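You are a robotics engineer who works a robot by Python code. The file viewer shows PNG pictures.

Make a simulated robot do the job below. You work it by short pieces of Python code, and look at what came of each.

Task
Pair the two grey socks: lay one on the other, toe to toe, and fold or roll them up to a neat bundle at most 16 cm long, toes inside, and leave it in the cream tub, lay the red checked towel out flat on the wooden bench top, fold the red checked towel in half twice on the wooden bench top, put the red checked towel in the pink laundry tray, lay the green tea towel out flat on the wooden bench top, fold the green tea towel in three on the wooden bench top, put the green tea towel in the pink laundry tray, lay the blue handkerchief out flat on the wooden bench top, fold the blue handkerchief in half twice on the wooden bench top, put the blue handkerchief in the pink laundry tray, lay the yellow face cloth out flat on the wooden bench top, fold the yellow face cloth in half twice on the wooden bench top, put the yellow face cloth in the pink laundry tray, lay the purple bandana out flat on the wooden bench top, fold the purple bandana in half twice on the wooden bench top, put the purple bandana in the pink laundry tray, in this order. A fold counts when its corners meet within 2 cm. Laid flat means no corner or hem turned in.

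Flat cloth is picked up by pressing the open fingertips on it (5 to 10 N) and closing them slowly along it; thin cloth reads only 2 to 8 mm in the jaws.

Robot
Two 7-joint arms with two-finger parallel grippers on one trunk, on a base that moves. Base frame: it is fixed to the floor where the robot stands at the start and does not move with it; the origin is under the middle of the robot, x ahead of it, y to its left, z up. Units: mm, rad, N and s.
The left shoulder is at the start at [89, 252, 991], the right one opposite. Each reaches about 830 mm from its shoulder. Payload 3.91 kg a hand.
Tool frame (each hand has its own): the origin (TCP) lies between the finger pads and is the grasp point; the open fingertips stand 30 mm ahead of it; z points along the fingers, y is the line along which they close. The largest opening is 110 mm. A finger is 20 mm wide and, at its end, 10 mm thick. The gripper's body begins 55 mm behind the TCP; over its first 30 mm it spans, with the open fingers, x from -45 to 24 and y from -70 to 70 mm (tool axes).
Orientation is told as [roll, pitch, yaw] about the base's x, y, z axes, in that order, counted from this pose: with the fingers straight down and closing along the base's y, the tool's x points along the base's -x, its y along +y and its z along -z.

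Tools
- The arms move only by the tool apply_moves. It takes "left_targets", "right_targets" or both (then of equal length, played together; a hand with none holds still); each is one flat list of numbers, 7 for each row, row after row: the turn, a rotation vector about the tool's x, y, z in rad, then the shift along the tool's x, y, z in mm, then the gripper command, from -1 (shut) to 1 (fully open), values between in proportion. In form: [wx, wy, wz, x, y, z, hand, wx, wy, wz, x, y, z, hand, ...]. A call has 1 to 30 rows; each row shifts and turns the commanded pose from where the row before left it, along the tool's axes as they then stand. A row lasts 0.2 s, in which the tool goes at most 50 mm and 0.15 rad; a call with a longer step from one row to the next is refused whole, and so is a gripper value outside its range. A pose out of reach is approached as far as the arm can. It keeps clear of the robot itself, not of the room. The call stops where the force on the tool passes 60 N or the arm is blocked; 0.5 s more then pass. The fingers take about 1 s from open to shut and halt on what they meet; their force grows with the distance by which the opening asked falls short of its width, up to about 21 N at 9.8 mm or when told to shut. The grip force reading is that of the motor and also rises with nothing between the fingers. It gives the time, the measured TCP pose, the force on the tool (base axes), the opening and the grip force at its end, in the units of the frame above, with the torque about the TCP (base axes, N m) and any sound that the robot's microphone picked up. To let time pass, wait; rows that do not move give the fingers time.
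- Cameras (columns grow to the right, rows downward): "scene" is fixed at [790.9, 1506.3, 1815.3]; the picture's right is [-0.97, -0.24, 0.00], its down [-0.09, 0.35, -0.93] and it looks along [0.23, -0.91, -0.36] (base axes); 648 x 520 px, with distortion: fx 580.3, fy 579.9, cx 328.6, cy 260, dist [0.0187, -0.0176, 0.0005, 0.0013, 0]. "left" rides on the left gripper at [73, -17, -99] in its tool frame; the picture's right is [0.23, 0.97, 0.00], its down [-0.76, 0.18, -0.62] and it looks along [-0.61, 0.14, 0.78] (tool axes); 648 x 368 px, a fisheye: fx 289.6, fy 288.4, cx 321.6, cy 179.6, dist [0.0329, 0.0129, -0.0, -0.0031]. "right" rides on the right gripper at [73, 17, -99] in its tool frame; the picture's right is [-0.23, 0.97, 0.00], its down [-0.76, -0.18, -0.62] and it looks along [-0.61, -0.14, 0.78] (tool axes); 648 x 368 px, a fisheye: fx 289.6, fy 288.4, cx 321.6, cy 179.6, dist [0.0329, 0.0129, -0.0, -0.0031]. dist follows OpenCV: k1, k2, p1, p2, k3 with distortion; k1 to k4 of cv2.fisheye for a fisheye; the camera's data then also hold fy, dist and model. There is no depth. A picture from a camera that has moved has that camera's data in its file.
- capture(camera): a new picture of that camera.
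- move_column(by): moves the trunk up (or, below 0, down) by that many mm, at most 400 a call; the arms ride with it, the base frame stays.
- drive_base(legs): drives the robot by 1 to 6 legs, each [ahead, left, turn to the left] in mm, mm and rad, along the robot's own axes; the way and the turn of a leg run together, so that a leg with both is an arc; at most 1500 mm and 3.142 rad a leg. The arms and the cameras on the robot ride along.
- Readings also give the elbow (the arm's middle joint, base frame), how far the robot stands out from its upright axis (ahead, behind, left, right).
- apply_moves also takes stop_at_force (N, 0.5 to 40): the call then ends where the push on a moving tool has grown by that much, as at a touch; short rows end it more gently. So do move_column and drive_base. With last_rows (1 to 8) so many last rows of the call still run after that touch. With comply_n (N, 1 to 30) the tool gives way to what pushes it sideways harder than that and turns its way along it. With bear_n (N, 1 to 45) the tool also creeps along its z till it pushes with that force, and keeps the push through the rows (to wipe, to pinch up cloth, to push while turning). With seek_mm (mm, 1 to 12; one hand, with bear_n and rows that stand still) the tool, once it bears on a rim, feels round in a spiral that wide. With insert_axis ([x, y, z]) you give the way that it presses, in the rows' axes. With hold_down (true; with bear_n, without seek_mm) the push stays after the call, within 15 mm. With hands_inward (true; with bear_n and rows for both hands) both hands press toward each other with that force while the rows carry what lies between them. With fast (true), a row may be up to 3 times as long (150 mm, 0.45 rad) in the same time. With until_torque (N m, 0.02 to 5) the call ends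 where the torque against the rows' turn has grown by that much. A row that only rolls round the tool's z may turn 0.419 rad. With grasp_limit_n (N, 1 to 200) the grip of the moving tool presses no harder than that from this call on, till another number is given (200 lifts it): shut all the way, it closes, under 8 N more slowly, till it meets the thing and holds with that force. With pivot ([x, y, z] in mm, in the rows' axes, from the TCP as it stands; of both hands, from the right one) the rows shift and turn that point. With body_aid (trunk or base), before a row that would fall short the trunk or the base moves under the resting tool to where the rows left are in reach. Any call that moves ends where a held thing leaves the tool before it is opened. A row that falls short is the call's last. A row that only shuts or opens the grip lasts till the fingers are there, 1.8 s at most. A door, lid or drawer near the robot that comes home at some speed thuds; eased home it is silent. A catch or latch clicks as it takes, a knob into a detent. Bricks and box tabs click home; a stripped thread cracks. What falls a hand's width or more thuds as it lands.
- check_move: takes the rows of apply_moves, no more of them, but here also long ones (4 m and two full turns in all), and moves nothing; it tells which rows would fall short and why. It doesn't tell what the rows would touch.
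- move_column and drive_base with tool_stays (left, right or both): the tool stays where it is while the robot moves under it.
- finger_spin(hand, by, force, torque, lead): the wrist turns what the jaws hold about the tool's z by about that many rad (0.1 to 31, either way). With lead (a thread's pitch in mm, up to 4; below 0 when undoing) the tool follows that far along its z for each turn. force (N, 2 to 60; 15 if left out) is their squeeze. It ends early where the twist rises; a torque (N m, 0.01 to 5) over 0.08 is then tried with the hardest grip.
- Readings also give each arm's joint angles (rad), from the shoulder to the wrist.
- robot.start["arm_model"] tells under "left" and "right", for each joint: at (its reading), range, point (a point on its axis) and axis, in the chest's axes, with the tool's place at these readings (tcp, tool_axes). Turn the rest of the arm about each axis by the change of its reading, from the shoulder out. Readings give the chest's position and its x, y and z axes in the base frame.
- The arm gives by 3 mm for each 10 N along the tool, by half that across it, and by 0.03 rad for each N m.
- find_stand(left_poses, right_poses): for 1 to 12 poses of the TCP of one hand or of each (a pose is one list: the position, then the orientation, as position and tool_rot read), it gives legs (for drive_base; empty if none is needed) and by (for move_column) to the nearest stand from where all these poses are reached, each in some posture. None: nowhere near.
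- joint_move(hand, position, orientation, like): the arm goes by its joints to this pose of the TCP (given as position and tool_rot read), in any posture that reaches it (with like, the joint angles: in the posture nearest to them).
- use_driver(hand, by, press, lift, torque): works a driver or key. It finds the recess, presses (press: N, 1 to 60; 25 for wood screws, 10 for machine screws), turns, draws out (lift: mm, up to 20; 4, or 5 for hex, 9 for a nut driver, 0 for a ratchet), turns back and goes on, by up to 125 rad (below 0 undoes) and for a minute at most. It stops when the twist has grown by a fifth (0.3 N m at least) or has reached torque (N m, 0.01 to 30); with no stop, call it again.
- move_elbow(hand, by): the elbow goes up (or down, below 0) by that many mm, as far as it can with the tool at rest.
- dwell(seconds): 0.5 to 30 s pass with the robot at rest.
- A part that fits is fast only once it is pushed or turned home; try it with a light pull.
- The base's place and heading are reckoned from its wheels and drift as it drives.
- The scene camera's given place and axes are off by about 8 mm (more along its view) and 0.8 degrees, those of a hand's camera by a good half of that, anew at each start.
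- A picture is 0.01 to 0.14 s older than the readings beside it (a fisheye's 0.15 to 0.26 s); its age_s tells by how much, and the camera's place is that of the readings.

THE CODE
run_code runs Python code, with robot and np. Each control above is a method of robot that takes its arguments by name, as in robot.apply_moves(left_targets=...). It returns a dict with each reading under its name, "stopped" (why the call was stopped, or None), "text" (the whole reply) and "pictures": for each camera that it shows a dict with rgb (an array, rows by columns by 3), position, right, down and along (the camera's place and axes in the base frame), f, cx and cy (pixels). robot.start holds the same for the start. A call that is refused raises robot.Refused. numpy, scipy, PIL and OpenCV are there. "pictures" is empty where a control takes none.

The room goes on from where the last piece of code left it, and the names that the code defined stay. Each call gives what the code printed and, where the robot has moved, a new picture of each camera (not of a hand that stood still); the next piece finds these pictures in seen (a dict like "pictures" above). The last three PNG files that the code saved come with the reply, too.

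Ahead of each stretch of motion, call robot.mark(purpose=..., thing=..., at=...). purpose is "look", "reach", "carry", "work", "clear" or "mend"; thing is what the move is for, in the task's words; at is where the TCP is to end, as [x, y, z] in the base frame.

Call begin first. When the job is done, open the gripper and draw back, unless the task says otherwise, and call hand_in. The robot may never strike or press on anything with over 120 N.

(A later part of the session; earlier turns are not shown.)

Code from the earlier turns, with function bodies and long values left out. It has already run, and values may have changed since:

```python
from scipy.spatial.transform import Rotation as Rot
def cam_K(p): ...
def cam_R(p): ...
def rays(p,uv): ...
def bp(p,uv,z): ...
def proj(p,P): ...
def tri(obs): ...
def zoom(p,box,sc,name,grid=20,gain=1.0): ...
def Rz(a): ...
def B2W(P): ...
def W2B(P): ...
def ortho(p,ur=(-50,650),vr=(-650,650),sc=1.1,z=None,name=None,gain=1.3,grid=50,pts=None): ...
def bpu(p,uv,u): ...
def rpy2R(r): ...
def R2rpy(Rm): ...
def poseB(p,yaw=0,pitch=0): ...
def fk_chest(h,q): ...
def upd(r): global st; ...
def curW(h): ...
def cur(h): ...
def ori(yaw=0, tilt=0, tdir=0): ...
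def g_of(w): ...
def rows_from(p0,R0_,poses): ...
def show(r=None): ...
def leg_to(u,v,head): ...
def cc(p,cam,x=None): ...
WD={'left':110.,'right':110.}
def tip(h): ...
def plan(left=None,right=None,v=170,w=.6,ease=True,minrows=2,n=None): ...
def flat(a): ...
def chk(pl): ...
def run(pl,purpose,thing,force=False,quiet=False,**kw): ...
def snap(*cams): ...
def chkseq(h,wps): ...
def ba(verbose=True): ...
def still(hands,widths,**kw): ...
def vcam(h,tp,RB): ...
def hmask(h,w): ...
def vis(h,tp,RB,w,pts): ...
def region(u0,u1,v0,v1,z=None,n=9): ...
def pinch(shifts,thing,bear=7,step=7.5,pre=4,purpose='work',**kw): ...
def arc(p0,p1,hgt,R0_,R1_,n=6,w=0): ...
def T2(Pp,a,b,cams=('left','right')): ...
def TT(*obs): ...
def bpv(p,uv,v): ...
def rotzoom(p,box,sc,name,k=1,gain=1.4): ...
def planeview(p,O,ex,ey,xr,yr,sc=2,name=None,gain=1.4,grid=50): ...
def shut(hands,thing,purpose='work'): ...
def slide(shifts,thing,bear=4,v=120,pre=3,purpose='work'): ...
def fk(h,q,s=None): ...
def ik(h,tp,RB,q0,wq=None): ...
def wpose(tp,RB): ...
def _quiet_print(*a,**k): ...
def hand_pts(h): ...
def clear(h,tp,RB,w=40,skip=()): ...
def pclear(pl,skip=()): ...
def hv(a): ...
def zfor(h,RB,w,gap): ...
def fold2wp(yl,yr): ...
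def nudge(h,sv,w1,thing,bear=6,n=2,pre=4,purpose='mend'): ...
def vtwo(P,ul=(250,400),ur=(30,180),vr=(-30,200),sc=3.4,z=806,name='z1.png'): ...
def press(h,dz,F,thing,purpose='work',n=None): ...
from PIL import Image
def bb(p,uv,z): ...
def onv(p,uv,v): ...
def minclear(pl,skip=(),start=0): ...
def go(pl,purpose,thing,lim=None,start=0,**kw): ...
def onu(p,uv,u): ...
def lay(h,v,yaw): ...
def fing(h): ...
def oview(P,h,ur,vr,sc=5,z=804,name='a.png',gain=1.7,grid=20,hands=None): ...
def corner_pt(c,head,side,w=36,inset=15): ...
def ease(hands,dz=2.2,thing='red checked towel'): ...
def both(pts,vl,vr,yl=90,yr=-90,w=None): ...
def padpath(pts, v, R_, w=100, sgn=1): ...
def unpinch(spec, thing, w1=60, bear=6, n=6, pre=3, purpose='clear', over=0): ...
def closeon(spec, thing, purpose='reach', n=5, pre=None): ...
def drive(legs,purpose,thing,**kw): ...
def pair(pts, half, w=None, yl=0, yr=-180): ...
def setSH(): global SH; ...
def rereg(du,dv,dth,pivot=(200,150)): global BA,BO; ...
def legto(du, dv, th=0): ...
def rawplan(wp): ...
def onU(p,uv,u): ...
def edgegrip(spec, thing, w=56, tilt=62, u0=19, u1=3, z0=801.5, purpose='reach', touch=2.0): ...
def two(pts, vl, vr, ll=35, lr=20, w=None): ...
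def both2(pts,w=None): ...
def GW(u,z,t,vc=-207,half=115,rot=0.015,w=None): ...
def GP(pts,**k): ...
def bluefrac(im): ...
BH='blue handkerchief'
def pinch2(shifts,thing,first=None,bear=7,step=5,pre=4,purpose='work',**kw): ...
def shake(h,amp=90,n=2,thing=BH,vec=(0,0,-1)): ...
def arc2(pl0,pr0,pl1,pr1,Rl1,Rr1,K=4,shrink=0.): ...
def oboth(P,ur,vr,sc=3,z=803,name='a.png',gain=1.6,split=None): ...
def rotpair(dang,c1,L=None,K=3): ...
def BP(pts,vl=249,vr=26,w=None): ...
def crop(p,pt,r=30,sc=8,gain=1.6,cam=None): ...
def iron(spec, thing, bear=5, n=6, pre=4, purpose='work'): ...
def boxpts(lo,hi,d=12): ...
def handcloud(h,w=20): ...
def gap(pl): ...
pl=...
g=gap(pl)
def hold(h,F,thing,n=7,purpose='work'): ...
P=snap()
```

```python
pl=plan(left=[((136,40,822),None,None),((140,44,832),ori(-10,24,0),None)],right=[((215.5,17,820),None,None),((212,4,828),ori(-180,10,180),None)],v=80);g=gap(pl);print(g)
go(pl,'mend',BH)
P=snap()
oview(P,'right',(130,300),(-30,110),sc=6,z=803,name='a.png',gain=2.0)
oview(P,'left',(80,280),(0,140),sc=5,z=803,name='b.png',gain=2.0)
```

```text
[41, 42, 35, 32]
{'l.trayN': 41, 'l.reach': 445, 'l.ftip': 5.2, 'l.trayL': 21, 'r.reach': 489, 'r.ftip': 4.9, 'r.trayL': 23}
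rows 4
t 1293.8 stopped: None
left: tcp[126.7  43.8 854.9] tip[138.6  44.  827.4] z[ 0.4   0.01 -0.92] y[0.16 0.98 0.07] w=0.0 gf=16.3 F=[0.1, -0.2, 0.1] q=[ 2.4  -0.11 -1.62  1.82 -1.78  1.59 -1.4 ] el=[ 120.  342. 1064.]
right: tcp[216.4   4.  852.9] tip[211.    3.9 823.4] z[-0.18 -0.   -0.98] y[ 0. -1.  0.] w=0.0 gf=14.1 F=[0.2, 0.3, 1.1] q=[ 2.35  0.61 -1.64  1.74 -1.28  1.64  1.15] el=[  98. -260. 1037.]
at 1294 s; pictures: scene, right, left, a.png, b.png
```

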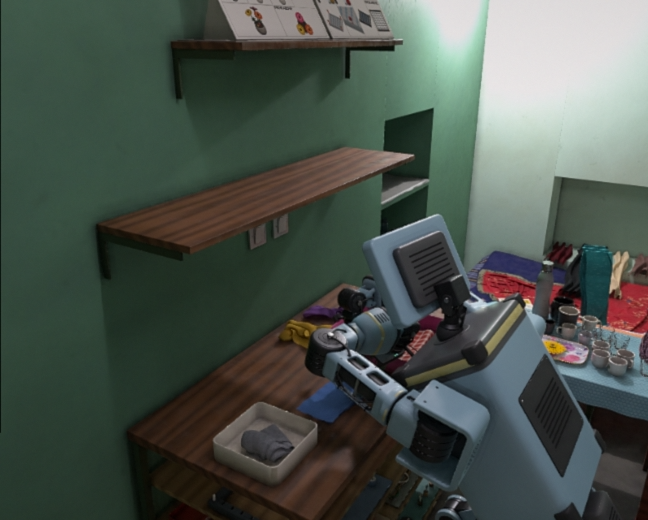

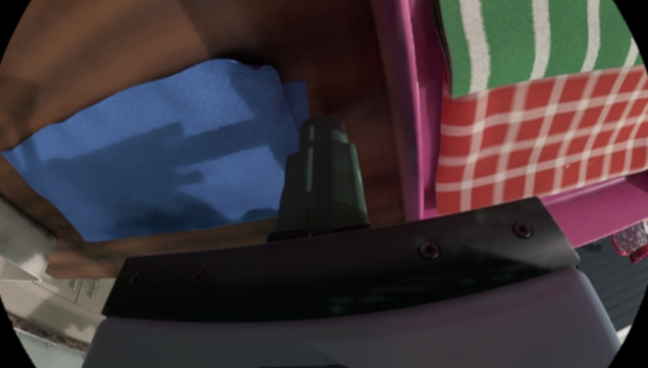

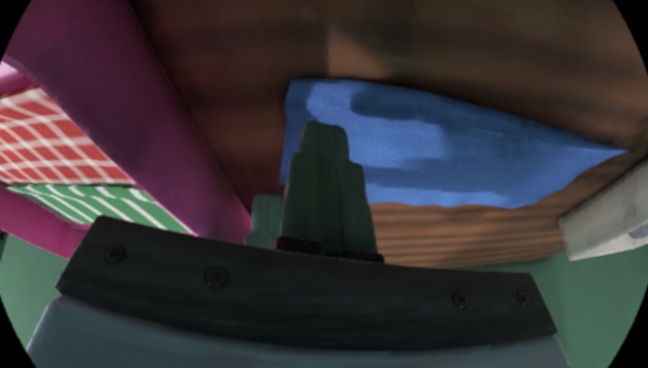

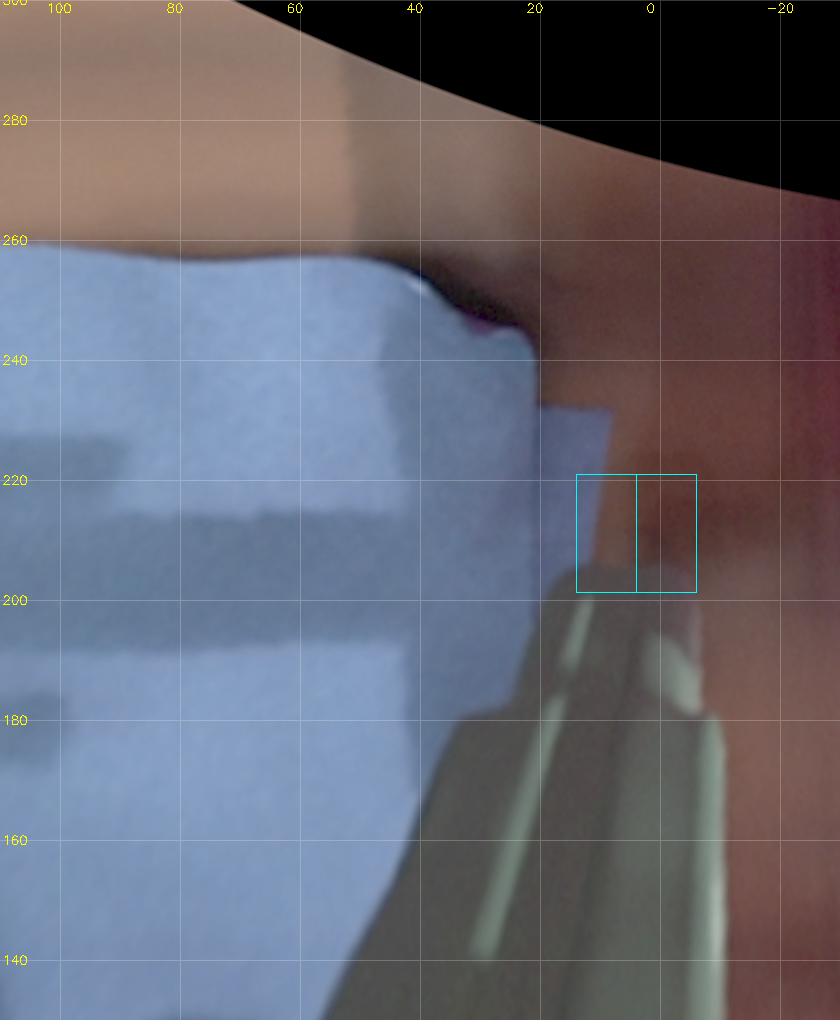

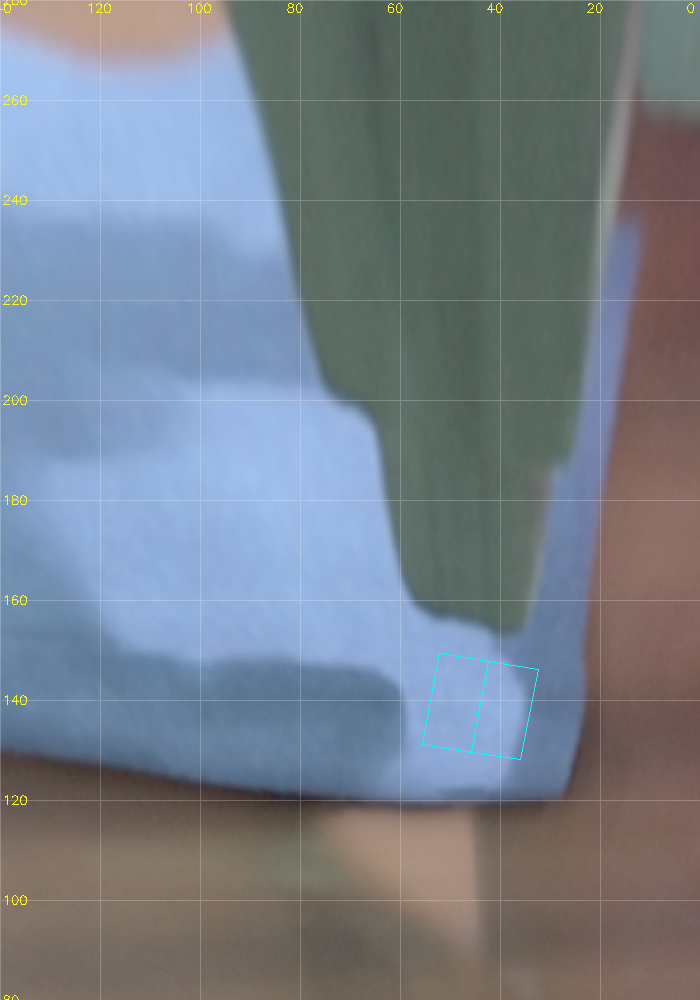

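```python
pl=plan(left=[((156,39,824),ori(-10,22,0),None),((158,38,810),ori(-10,22,0),None)],right=[((221,6.5,818),ori(-180,12,180),None),((221,6.5,806),ori(-180,12,180),None)],v=60);g=gap(pl);print(g)
if min(g)>15:
    go(pl,'mend',BH,quiet=True)
    hold('right',10,BH,n=6,purpose='mend')
    slide({'left':(-30,-1,0)},BH,bear=2,v=25,pre=9,purpose='mend')
    P=snap()
    oview(P,'right',(130,300),(-30,110),sc=6,z=803,name='a.png',gain=2.0)
    oview(P,'left',(80,250),(0,140),sc=6,z=803,name='b.png',gain=2.0)
```

```text
[30, 27, 25, 23, 23]
{'l.trayN': 53, 'l.reach': 458, 'l.ftip': 4.6, 'l.trayL': 19, 'r.reach': 475, 'r.ftip': 2.9, 'r.trayL': 19}
t 1296.6 stopped: None
left: tcp[145.   38.1 838.1] tip[156.2  38.  810.3] z[ 0.37 -0.   -0.93] y[0.17 0.98 0.07] w=0.0 gf=16.6 F=[-0.5, 0.2, 0.5] q=[ 2.36 -0.11 -1.65  1.75 -1.8   1.55 -1.47] el=[ 122.  342. 1045.]
right: tcp[226.9   6.4 832. ] tip[220.9   6.4 802.6] z[-0.2   0.   -0.98] y[-0. -1. -0.] w=0.0 gf=14.4 F=[0.3, -1.1, 11.1] q=[ 2.31  0.59 -1.65  1.69 -1.3   1.63  1.12] el=[ 103. -254. 1026.]
t 1300.5 stopped: None
left: tcp[120.8  37.  832.2] tip[132.2  36.9 804.5] z[ 0.38 -0.   -0.92] y[0.17 0.98 0.06] w=0.0 gf=16.3 F=[1.4, -0.2, 6.6] q=[ 2.36 -0.13 -1.65  1.81 -1.81  1.57 -1.39] el=[ 122.  337. 1051.]
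right: tcp[226.7   6.4 832. ] tip[220.7   6.5 802.6] z[-0.2   0.   -0.98] y[ 0. -1. -0.] w=0.0 gf=14.6 F=[0.2, -1.0, 10.8] q=[ 2.31  0.59 -1.65  1.69 -1.3   1.63  1.11] el=[ 103. -254. 1026.]
at 1301 s; pictures: scene, right, left, a.png, b.png
```

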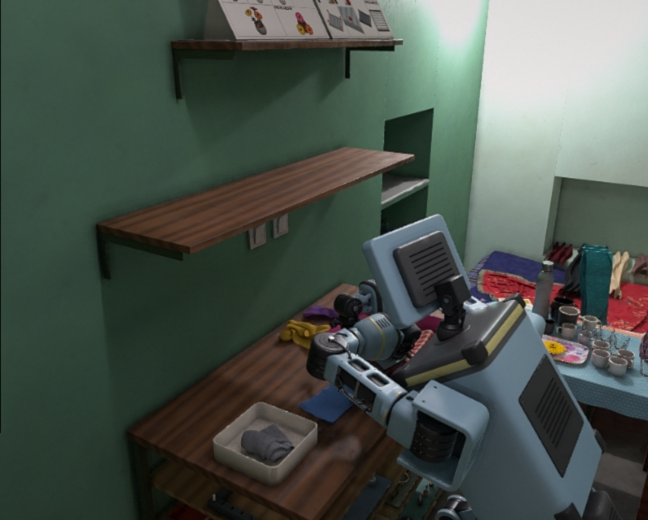

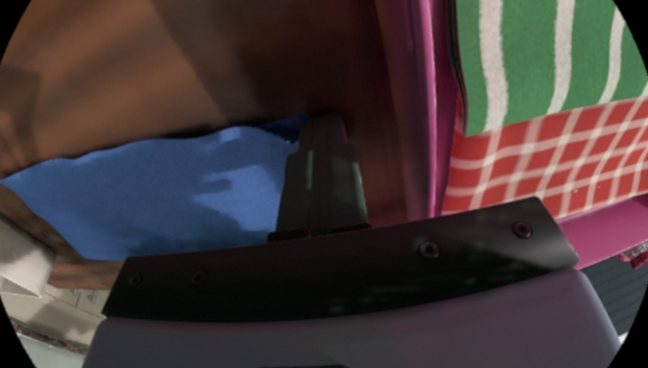

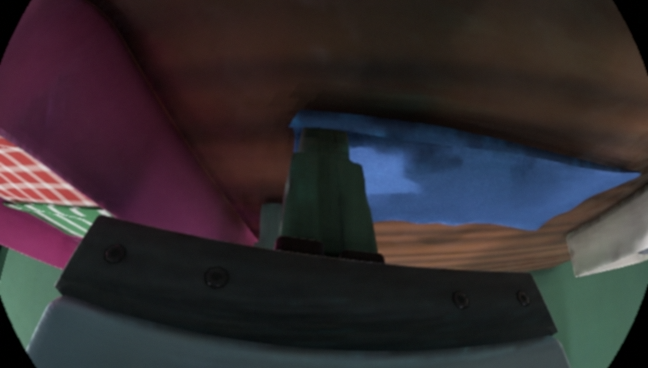

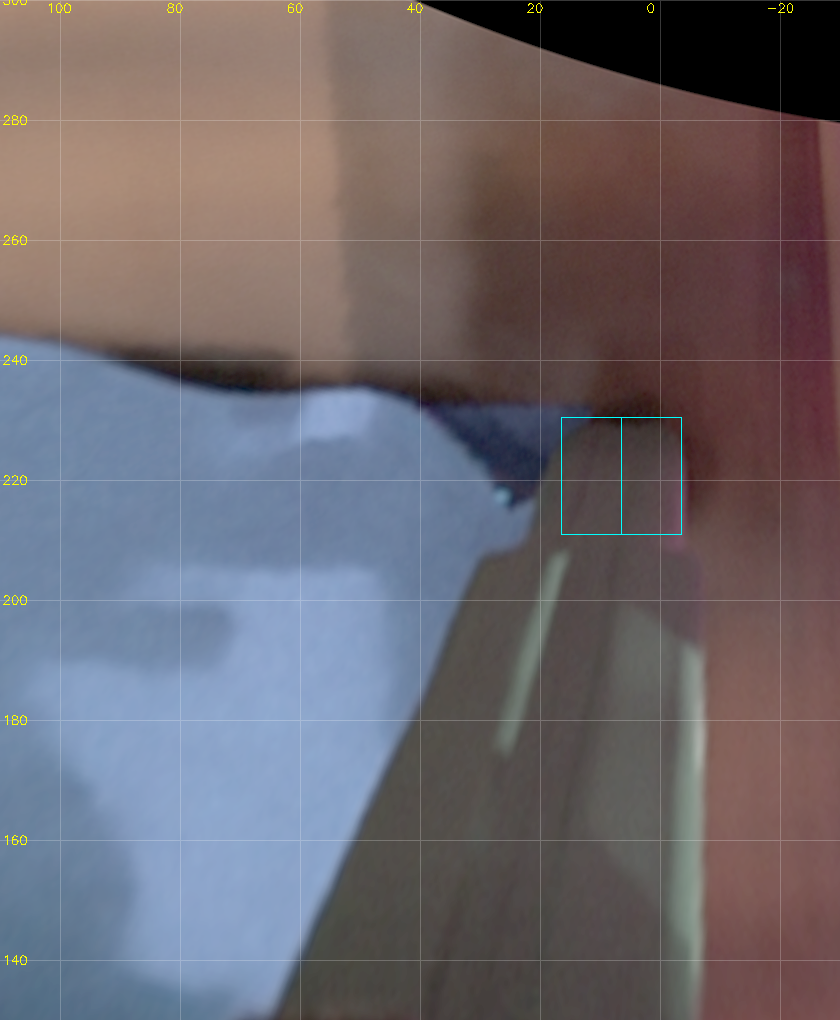

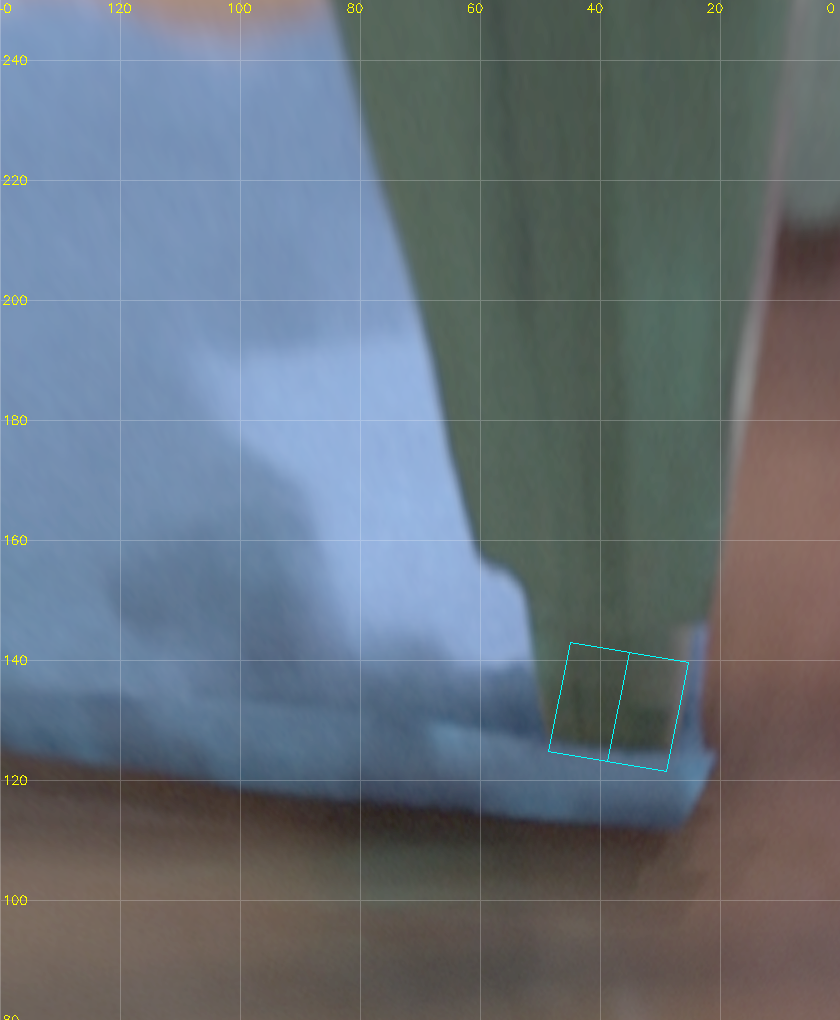

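```python
go(plan(left=[((132,37,816),None,None),((124,42,818),ori(-8,14,0),None),((123,43,808),ori(-6,10,0),None)],v=60),'mend',BH,quiet=True)
hold('left',7,BH,n=7,purpose='mend')
go(plan(right=[((221,5,822),None,None),((214,2,835),ori(-170,8,180),None)],v=80),'mend',BH,quiet=True)
P=snap()
oview(P,'right',(130,300),(-30,110),sc=6,z=803,name='a.png',gain=2.0)
oview(P,'left',(80,280),(0,140),sc=5,z=803,name='b.png',gain=2.0)
```

```text
{'l.trayN': 34, 'l.reach': 460, 'l.ftip': 3.3, 'l.trayL': 17}
t 1303.6 stopped: None
left: tcp[117.3  43.1 832.7] tip[122.4  43.  803.1] z[ 0.17 -0.   -0.99] y[0.1  0.99 0.02] w=0.0 gf=16.2 F=[-0.7, 1.1, 6.6] q=[ 2.3  -0.09 -1.58  1.73 -1.64  1.57 -1.44] el=[ 126.  350. 1029.]
right: tcp[226.7   6.4 832. ] tip[220.7   6.5 802.6] z[-0.2   0.   -0.98] y[-0. -1. -0.] w=0.0 gf=14.3 F=[0.8, -1.5, 10.1] q=[ 2.31  0.59 -1.65  1.69 -1.3   1.63  1.11] el=[ 103. -254. 1026.]
{'r.reach': 473, 'r.ftip': 4.1, 'r.trayL': 19}
at 1305 s; pictures: scene, right, left, a.png, b.png
```

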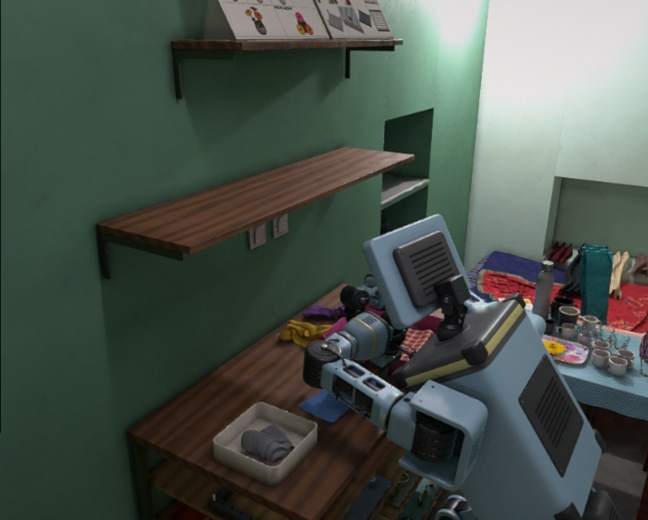

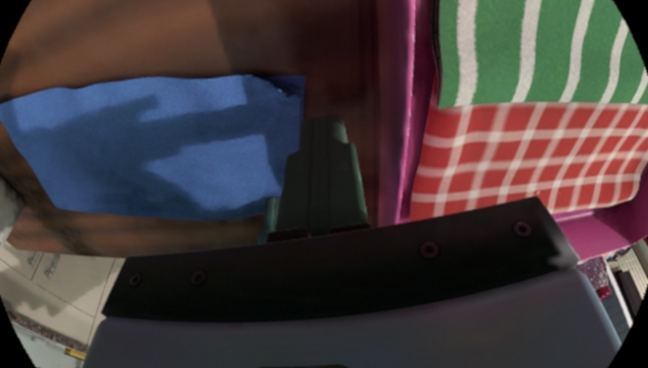

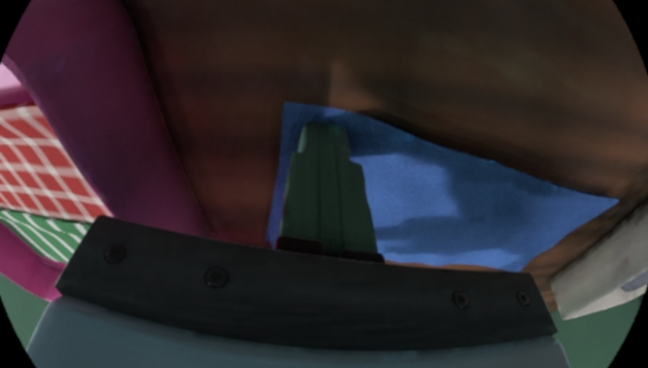

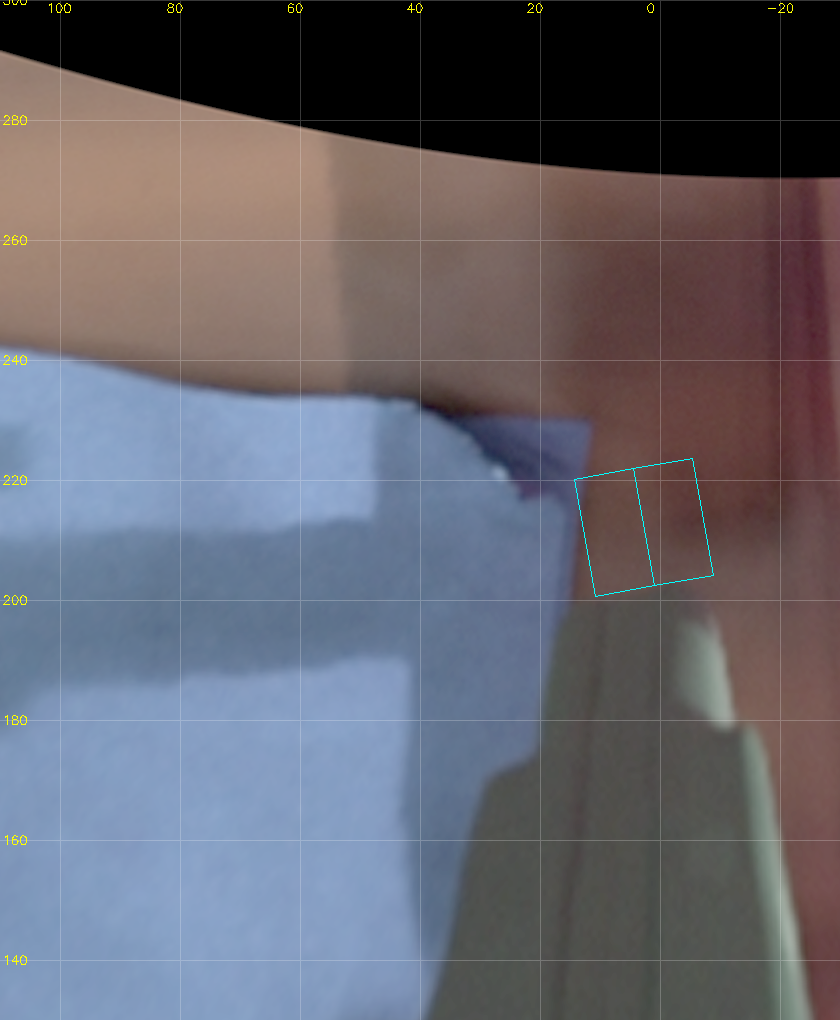

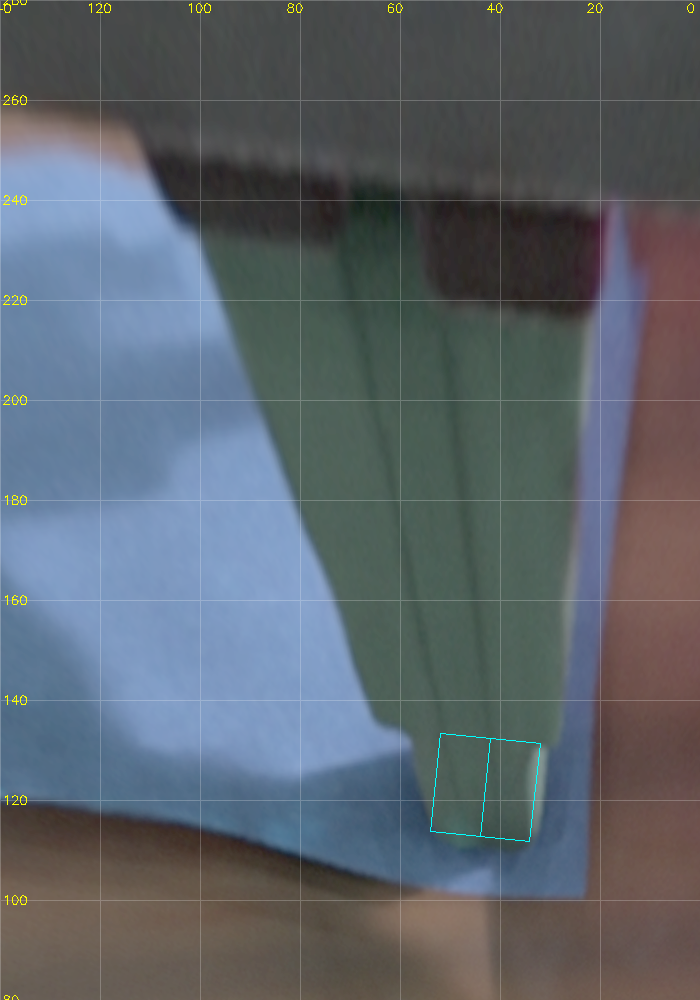

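```python
pl=plan(right=[((203,36,830),ori(-180,14,180),None),((200,41,806.5),ori(-180,14,180),None),((224,17,806),ori(-180,12,180),None),((234,7,806),ori(-180,12,180),None),((238,4,825),None,None)],v=70);g=gap(pl);print(g)
if min(g)>14:
    go(pl,'mend',BH,quiet=True)
    pl=plan(left=[((122,44,825),None,None),((118,110,865),ori(-4,10,0),40),((128,150,875),ori(-5,10,0),70)],right=[((238,5,840),None,None),((240,80,868),ori(-184,10,180),40),((240,138,875),ori(-185,10,180),70)],v=150);print(gap(pl))
    go(pl,'reach',BH)
    P=snap()
    oview(P,'right',(80,300),(-10,320),sc=3.5,z=803,name='a.png',gain=1.8)
    oview(P,'left',(80,300),(-10,320),sc=3.5,z=803,name='b.png',gain=1.8)
```

```text
[19, 20, 24, 23, 19, 21, 33, 45, 53, 58, 59]
{'r.reach': 492, 'r.ftip': 2.9, 'r.trayL': 19, 'r.trayF': 55}
[59, 59, 62, 65, 62, 56, 53]
{'l.reach': 460, 'l.ftip': 9.6, 'l.trayN': 53, 'l.trayL': 34, 'r.reach': 538, 'r.ftip': 27.2, 'r.trayL': 22}
rows 7
t 1309.4 stopped: None
left: tcp[124.5 151.3 902.2] tip[129.5 151.4 872.6] z[ 0.17  0.   -0.99] y[0.08 1.   0.02] w=70.1 gf=0.1 F=[0.1, -0.5, -0.1] q=[ 2.38  0.23 -1.44  2.   -1.51  1.68 -1.48] el=[ 123.  456. 1056.]
right: tcp[246.1 137.5 905.3] tip[240.9 137.6 875.8] z[-0.17  0.   -0.98] y[-0.08 -1.    0.01] w=69.9 gf=0.0 F=[0.3, -0.2, 1.2] q=[ 2.4   0.2  -1.58  1.35 -1.22  1.71  1.27] el=[ 130. -134. 1064.]
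at 1309 s; pictures: scene, right, left, a.png, b.png
```

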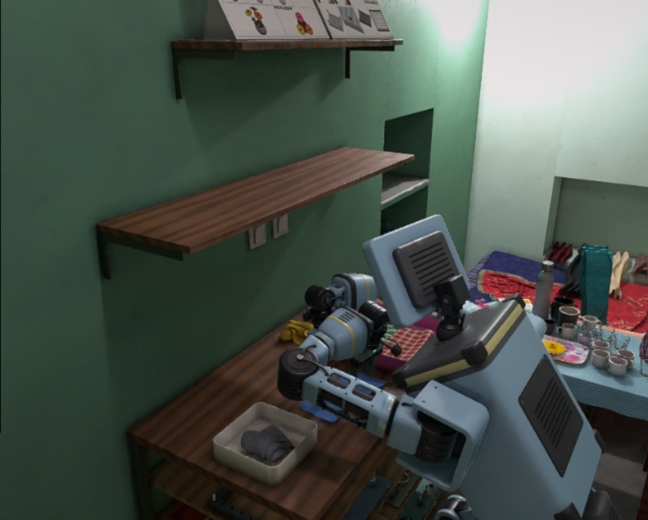

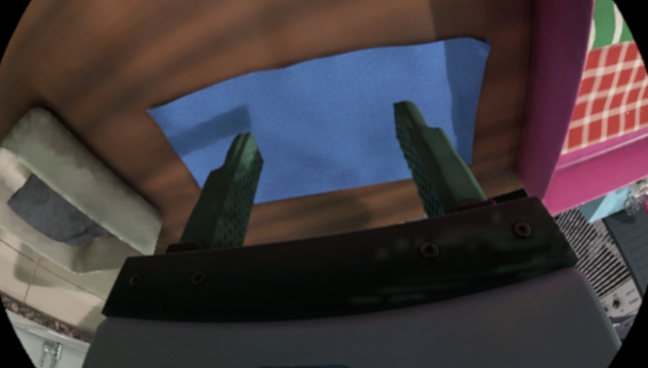

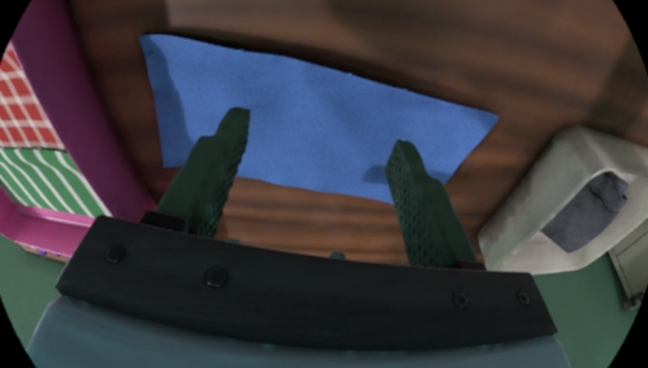

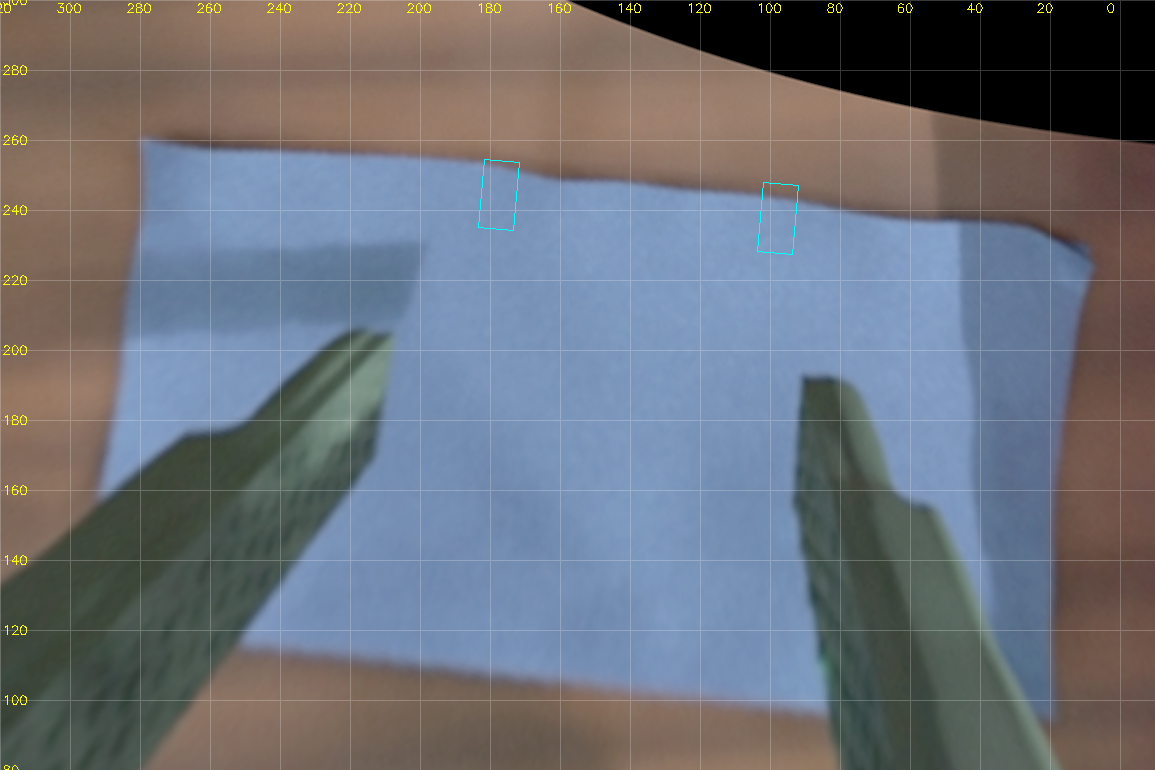

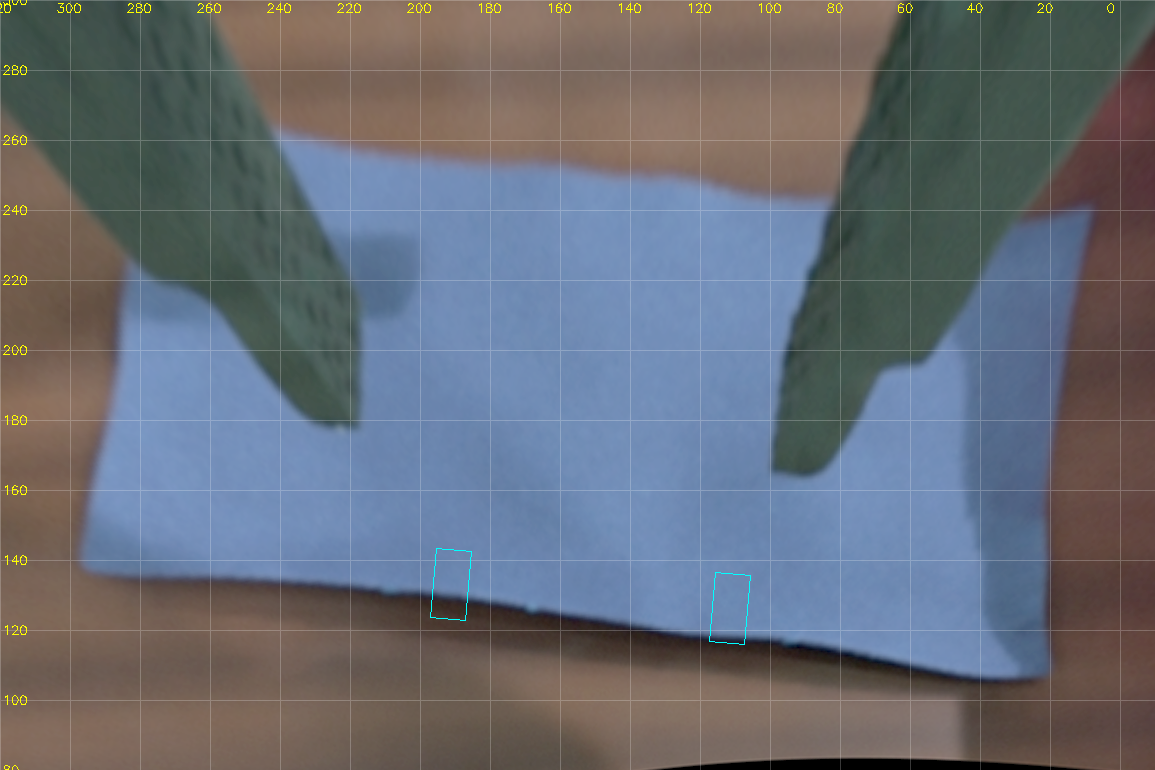

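```python
Image.fromarray(np.hstack([crop(P['right'],(245,272,803),30,9,cam='right',gain=1.8),crop(P['right'],(228,18,803),30,9,cam='right',gain=1.8)])).save('a.png')
zoom(P['scene'],(280,380,360,440),12,'c.png',gain=1.6)
print(TT((P['right'],'right',(147,110)),))if 0 else None
```

```text
at 1309 s; pictures: a.png, c.png
```

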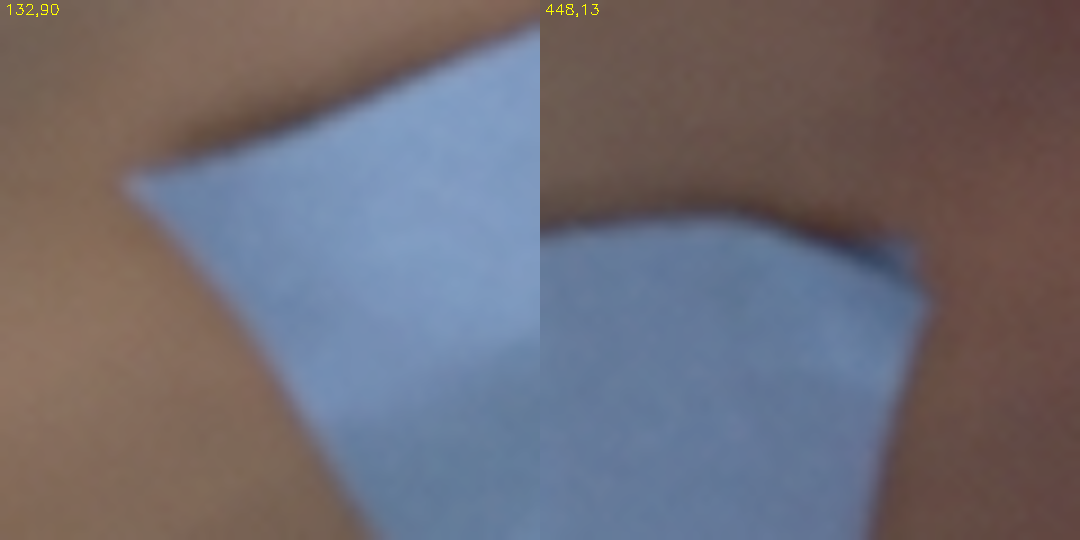

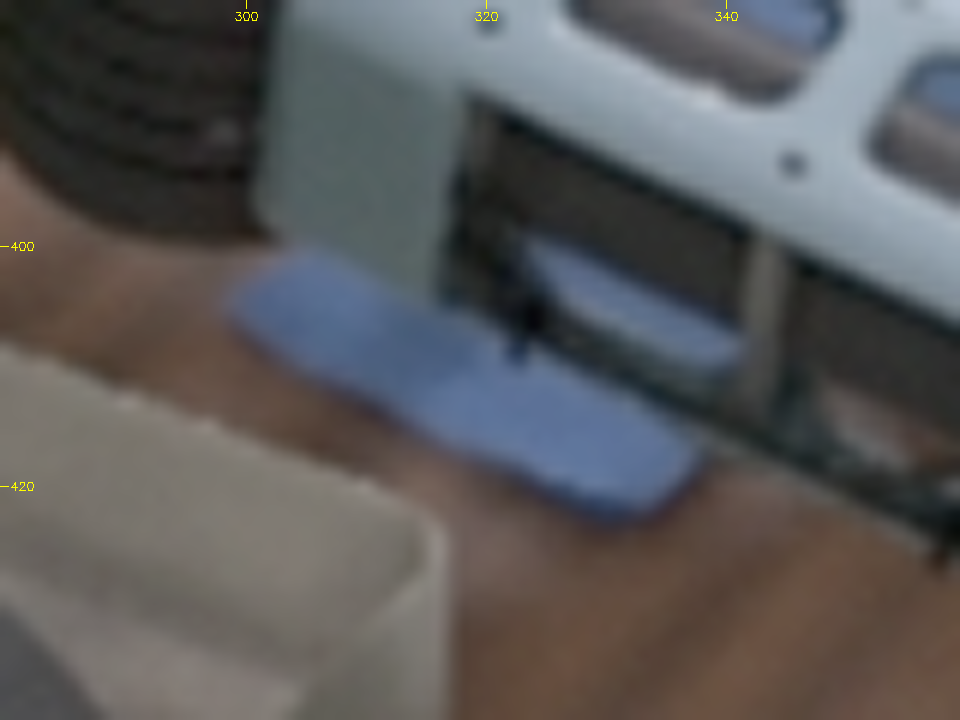

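```python
upd(robot.dwell(seconds=1.0))
def nf(cn,cf,ang,lean=9,roll=0,w=None):
    # near (left) and far (right) hands on a line of heading ang; roll>0: fingers point toward heading ang-90
    Q=Rot.from_rotvec(-np.radians(roll)*hv(ang)).as_matrix()
    return (cn,Q@ori(ang,lean,ang),w),(cf,Q@ori(ang-180,lean,ang+180),w)
a=nf((140,155.5,840),(225,146.5,840),-6,w=62);b=nf((140,155.5,808),(225,146.5,808),-6,w=62)
pl=plan(left=[a[0],b[0]],right=[a[1],b[1]],v=110);g=gap(pl);print(g)
if min(g)>12:
    go(pl,'reach',BH)
    P=snap()
    oview(P,'right',(80,300),(-10,320),sc=3.5,z=803,name='a.png',gain=1.8)
    oview(P,'left',(80,300),(-10,320),sc=3.5,z=803,name='b.png',gain=1.8)
```

```text
[45, 29, 23, 23, 23]
{'l.reach': 399, 'l.ftip': 5.4, 'r.reach': 535, 'r.ftip': 5.4}
rows 5
t 1311.8 stopped: None
left: tcp[135.5 154.1 838.8] tip[140.3 153.6 809.2] z[ 0.16 -0.02 -0.99] y[0.1  0.99 0.  ] w=62.4 gf=0.0 F=[0.2, 0.0, -0.6] q=[ 2.27  0.26 -1.55  2.02 -1.65  1.59 -1.51] el=[ 129.  463. 1022.]
right: tcp[230.1 147.1 837.6] tip[225.4 147.6 808. ] z[-0.16  0.02 -0.99] y[-0.11 -0.99  0.  ] w=62.0 gf=0.0 F=[0.3, 0.4, -0.2] q=[ 2.32  0.22 -1.66  1.46 -1.29  1.56  1.36] el=[ 138. -140. 1040.]
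at 1312 s; pictures: scene, right, left, a.png, b.png
```

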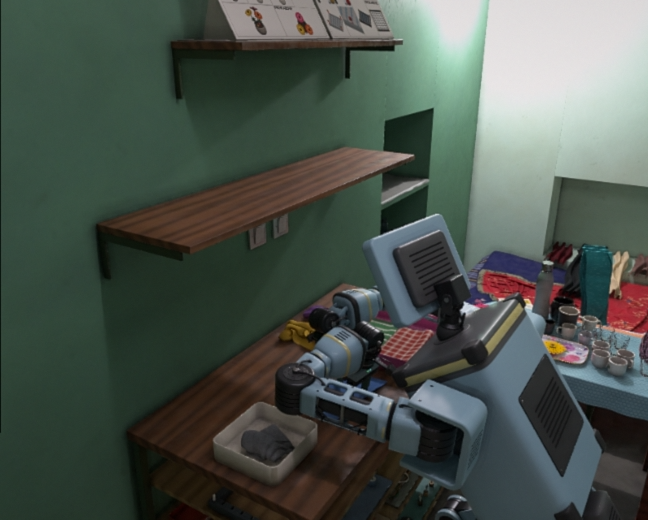

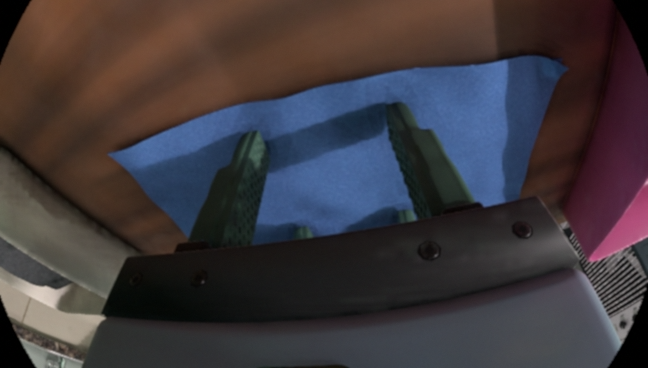

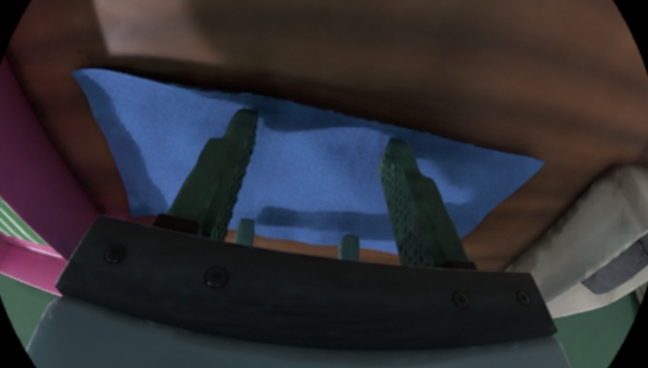

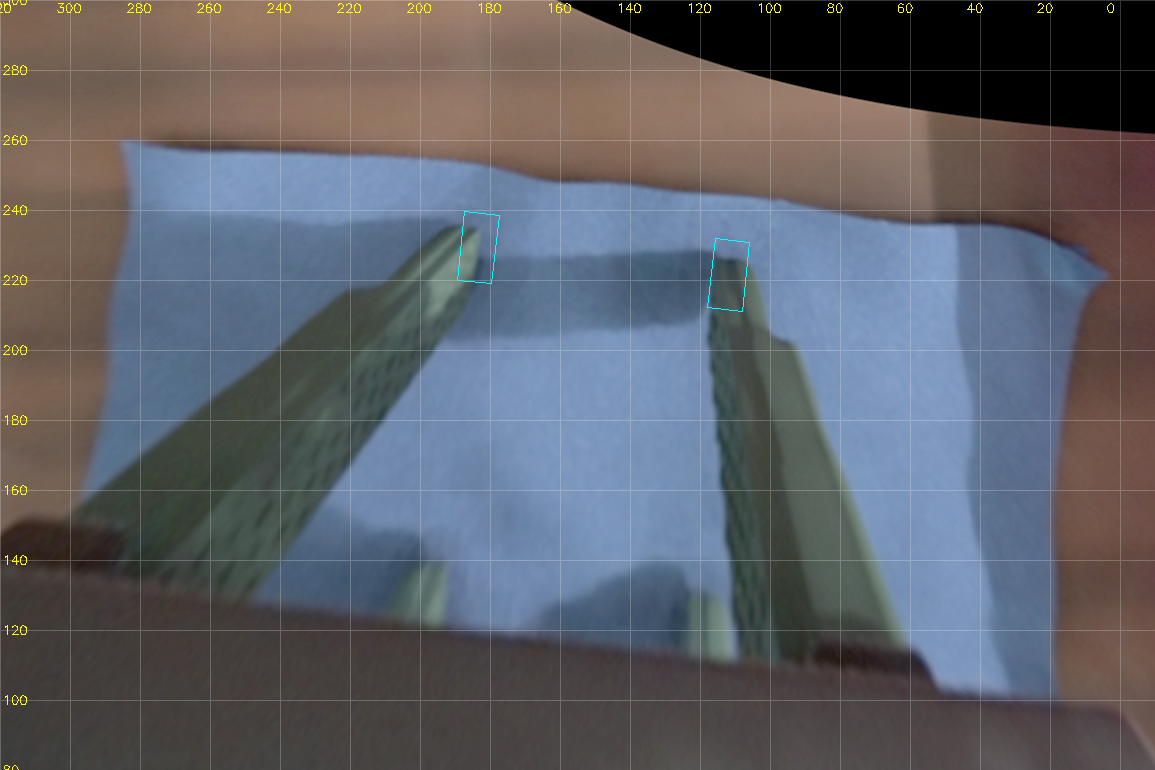

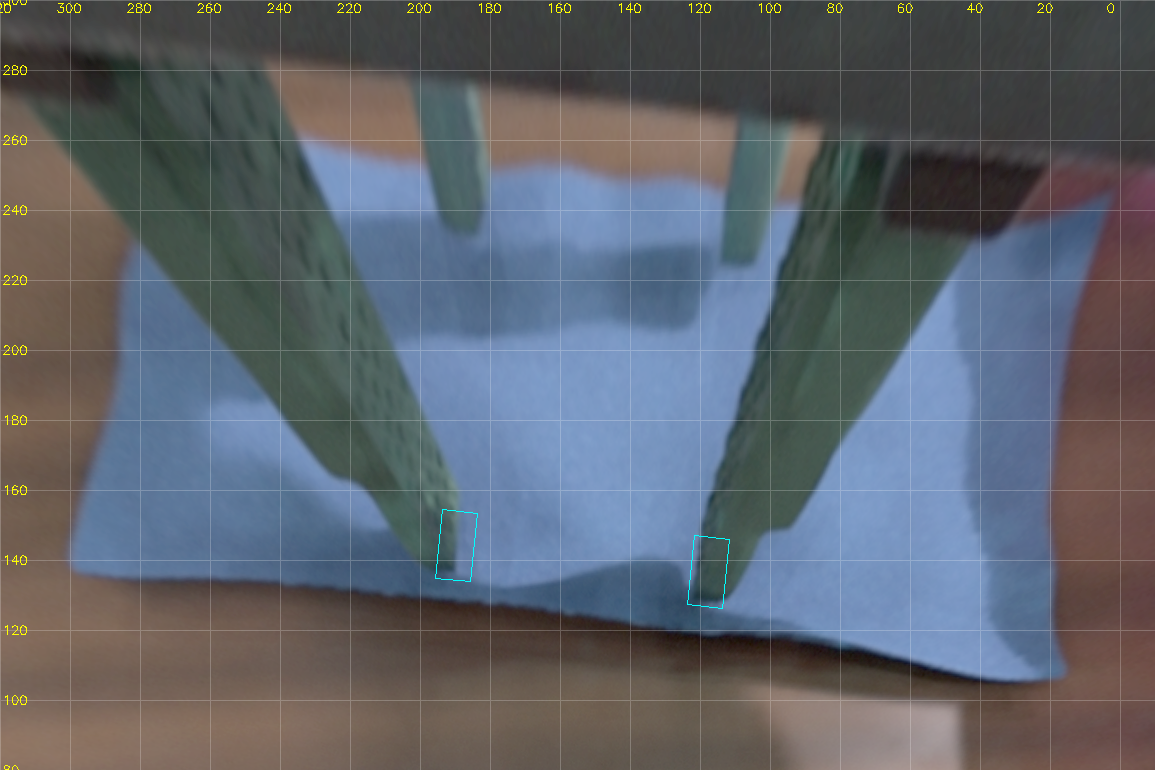

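```python
pinch2({'left':(0,0,0),'right':(0,0,0)},BH,first={'left':(0,-1,-1.5),'right':(0,-2.5,-1)},bear=7,step=7,pre=6)
P=snap()
oview(P,'right',(80,300),(-10,320),sc=3.5,z=803,name='a.png',gain=1.8)
oview(P,'left',(80,300),(-10,320),sc=3.5,z=803,name='b.png',gain=1.8)
```

```text
t 1321.3 stopped: None
left: tcp[137.1 153.2 833.2] tip[142.2 152.7 803.6] z[ 0.17 -0.01 -0.99] y[0.1  0.99 0.  ] w=8.5 gf=2.8 F=[0.7, 0.7, 9.7] q=[ 2.26  0.26 -1.56  2.01 -1.68  1.58 -1.5 ] el=[ 131.  464. 1018.]
right: tcp[228.5 144.4 837.2] tip[223.8 144.8 807.6] z[-0.16  0.01 -0.99] y[-0.11 -0.99  0.  ] w=7.4 gf=18.7 F=[-2.0, -0.6, 7.2] q=[ 2.32  0.22 -1.66  1.48 -1.29  1.56  1.36] el=[ 136. -139. 1033.]
at 1322 s; pictures: scene, right, left, a.png, b.png
```

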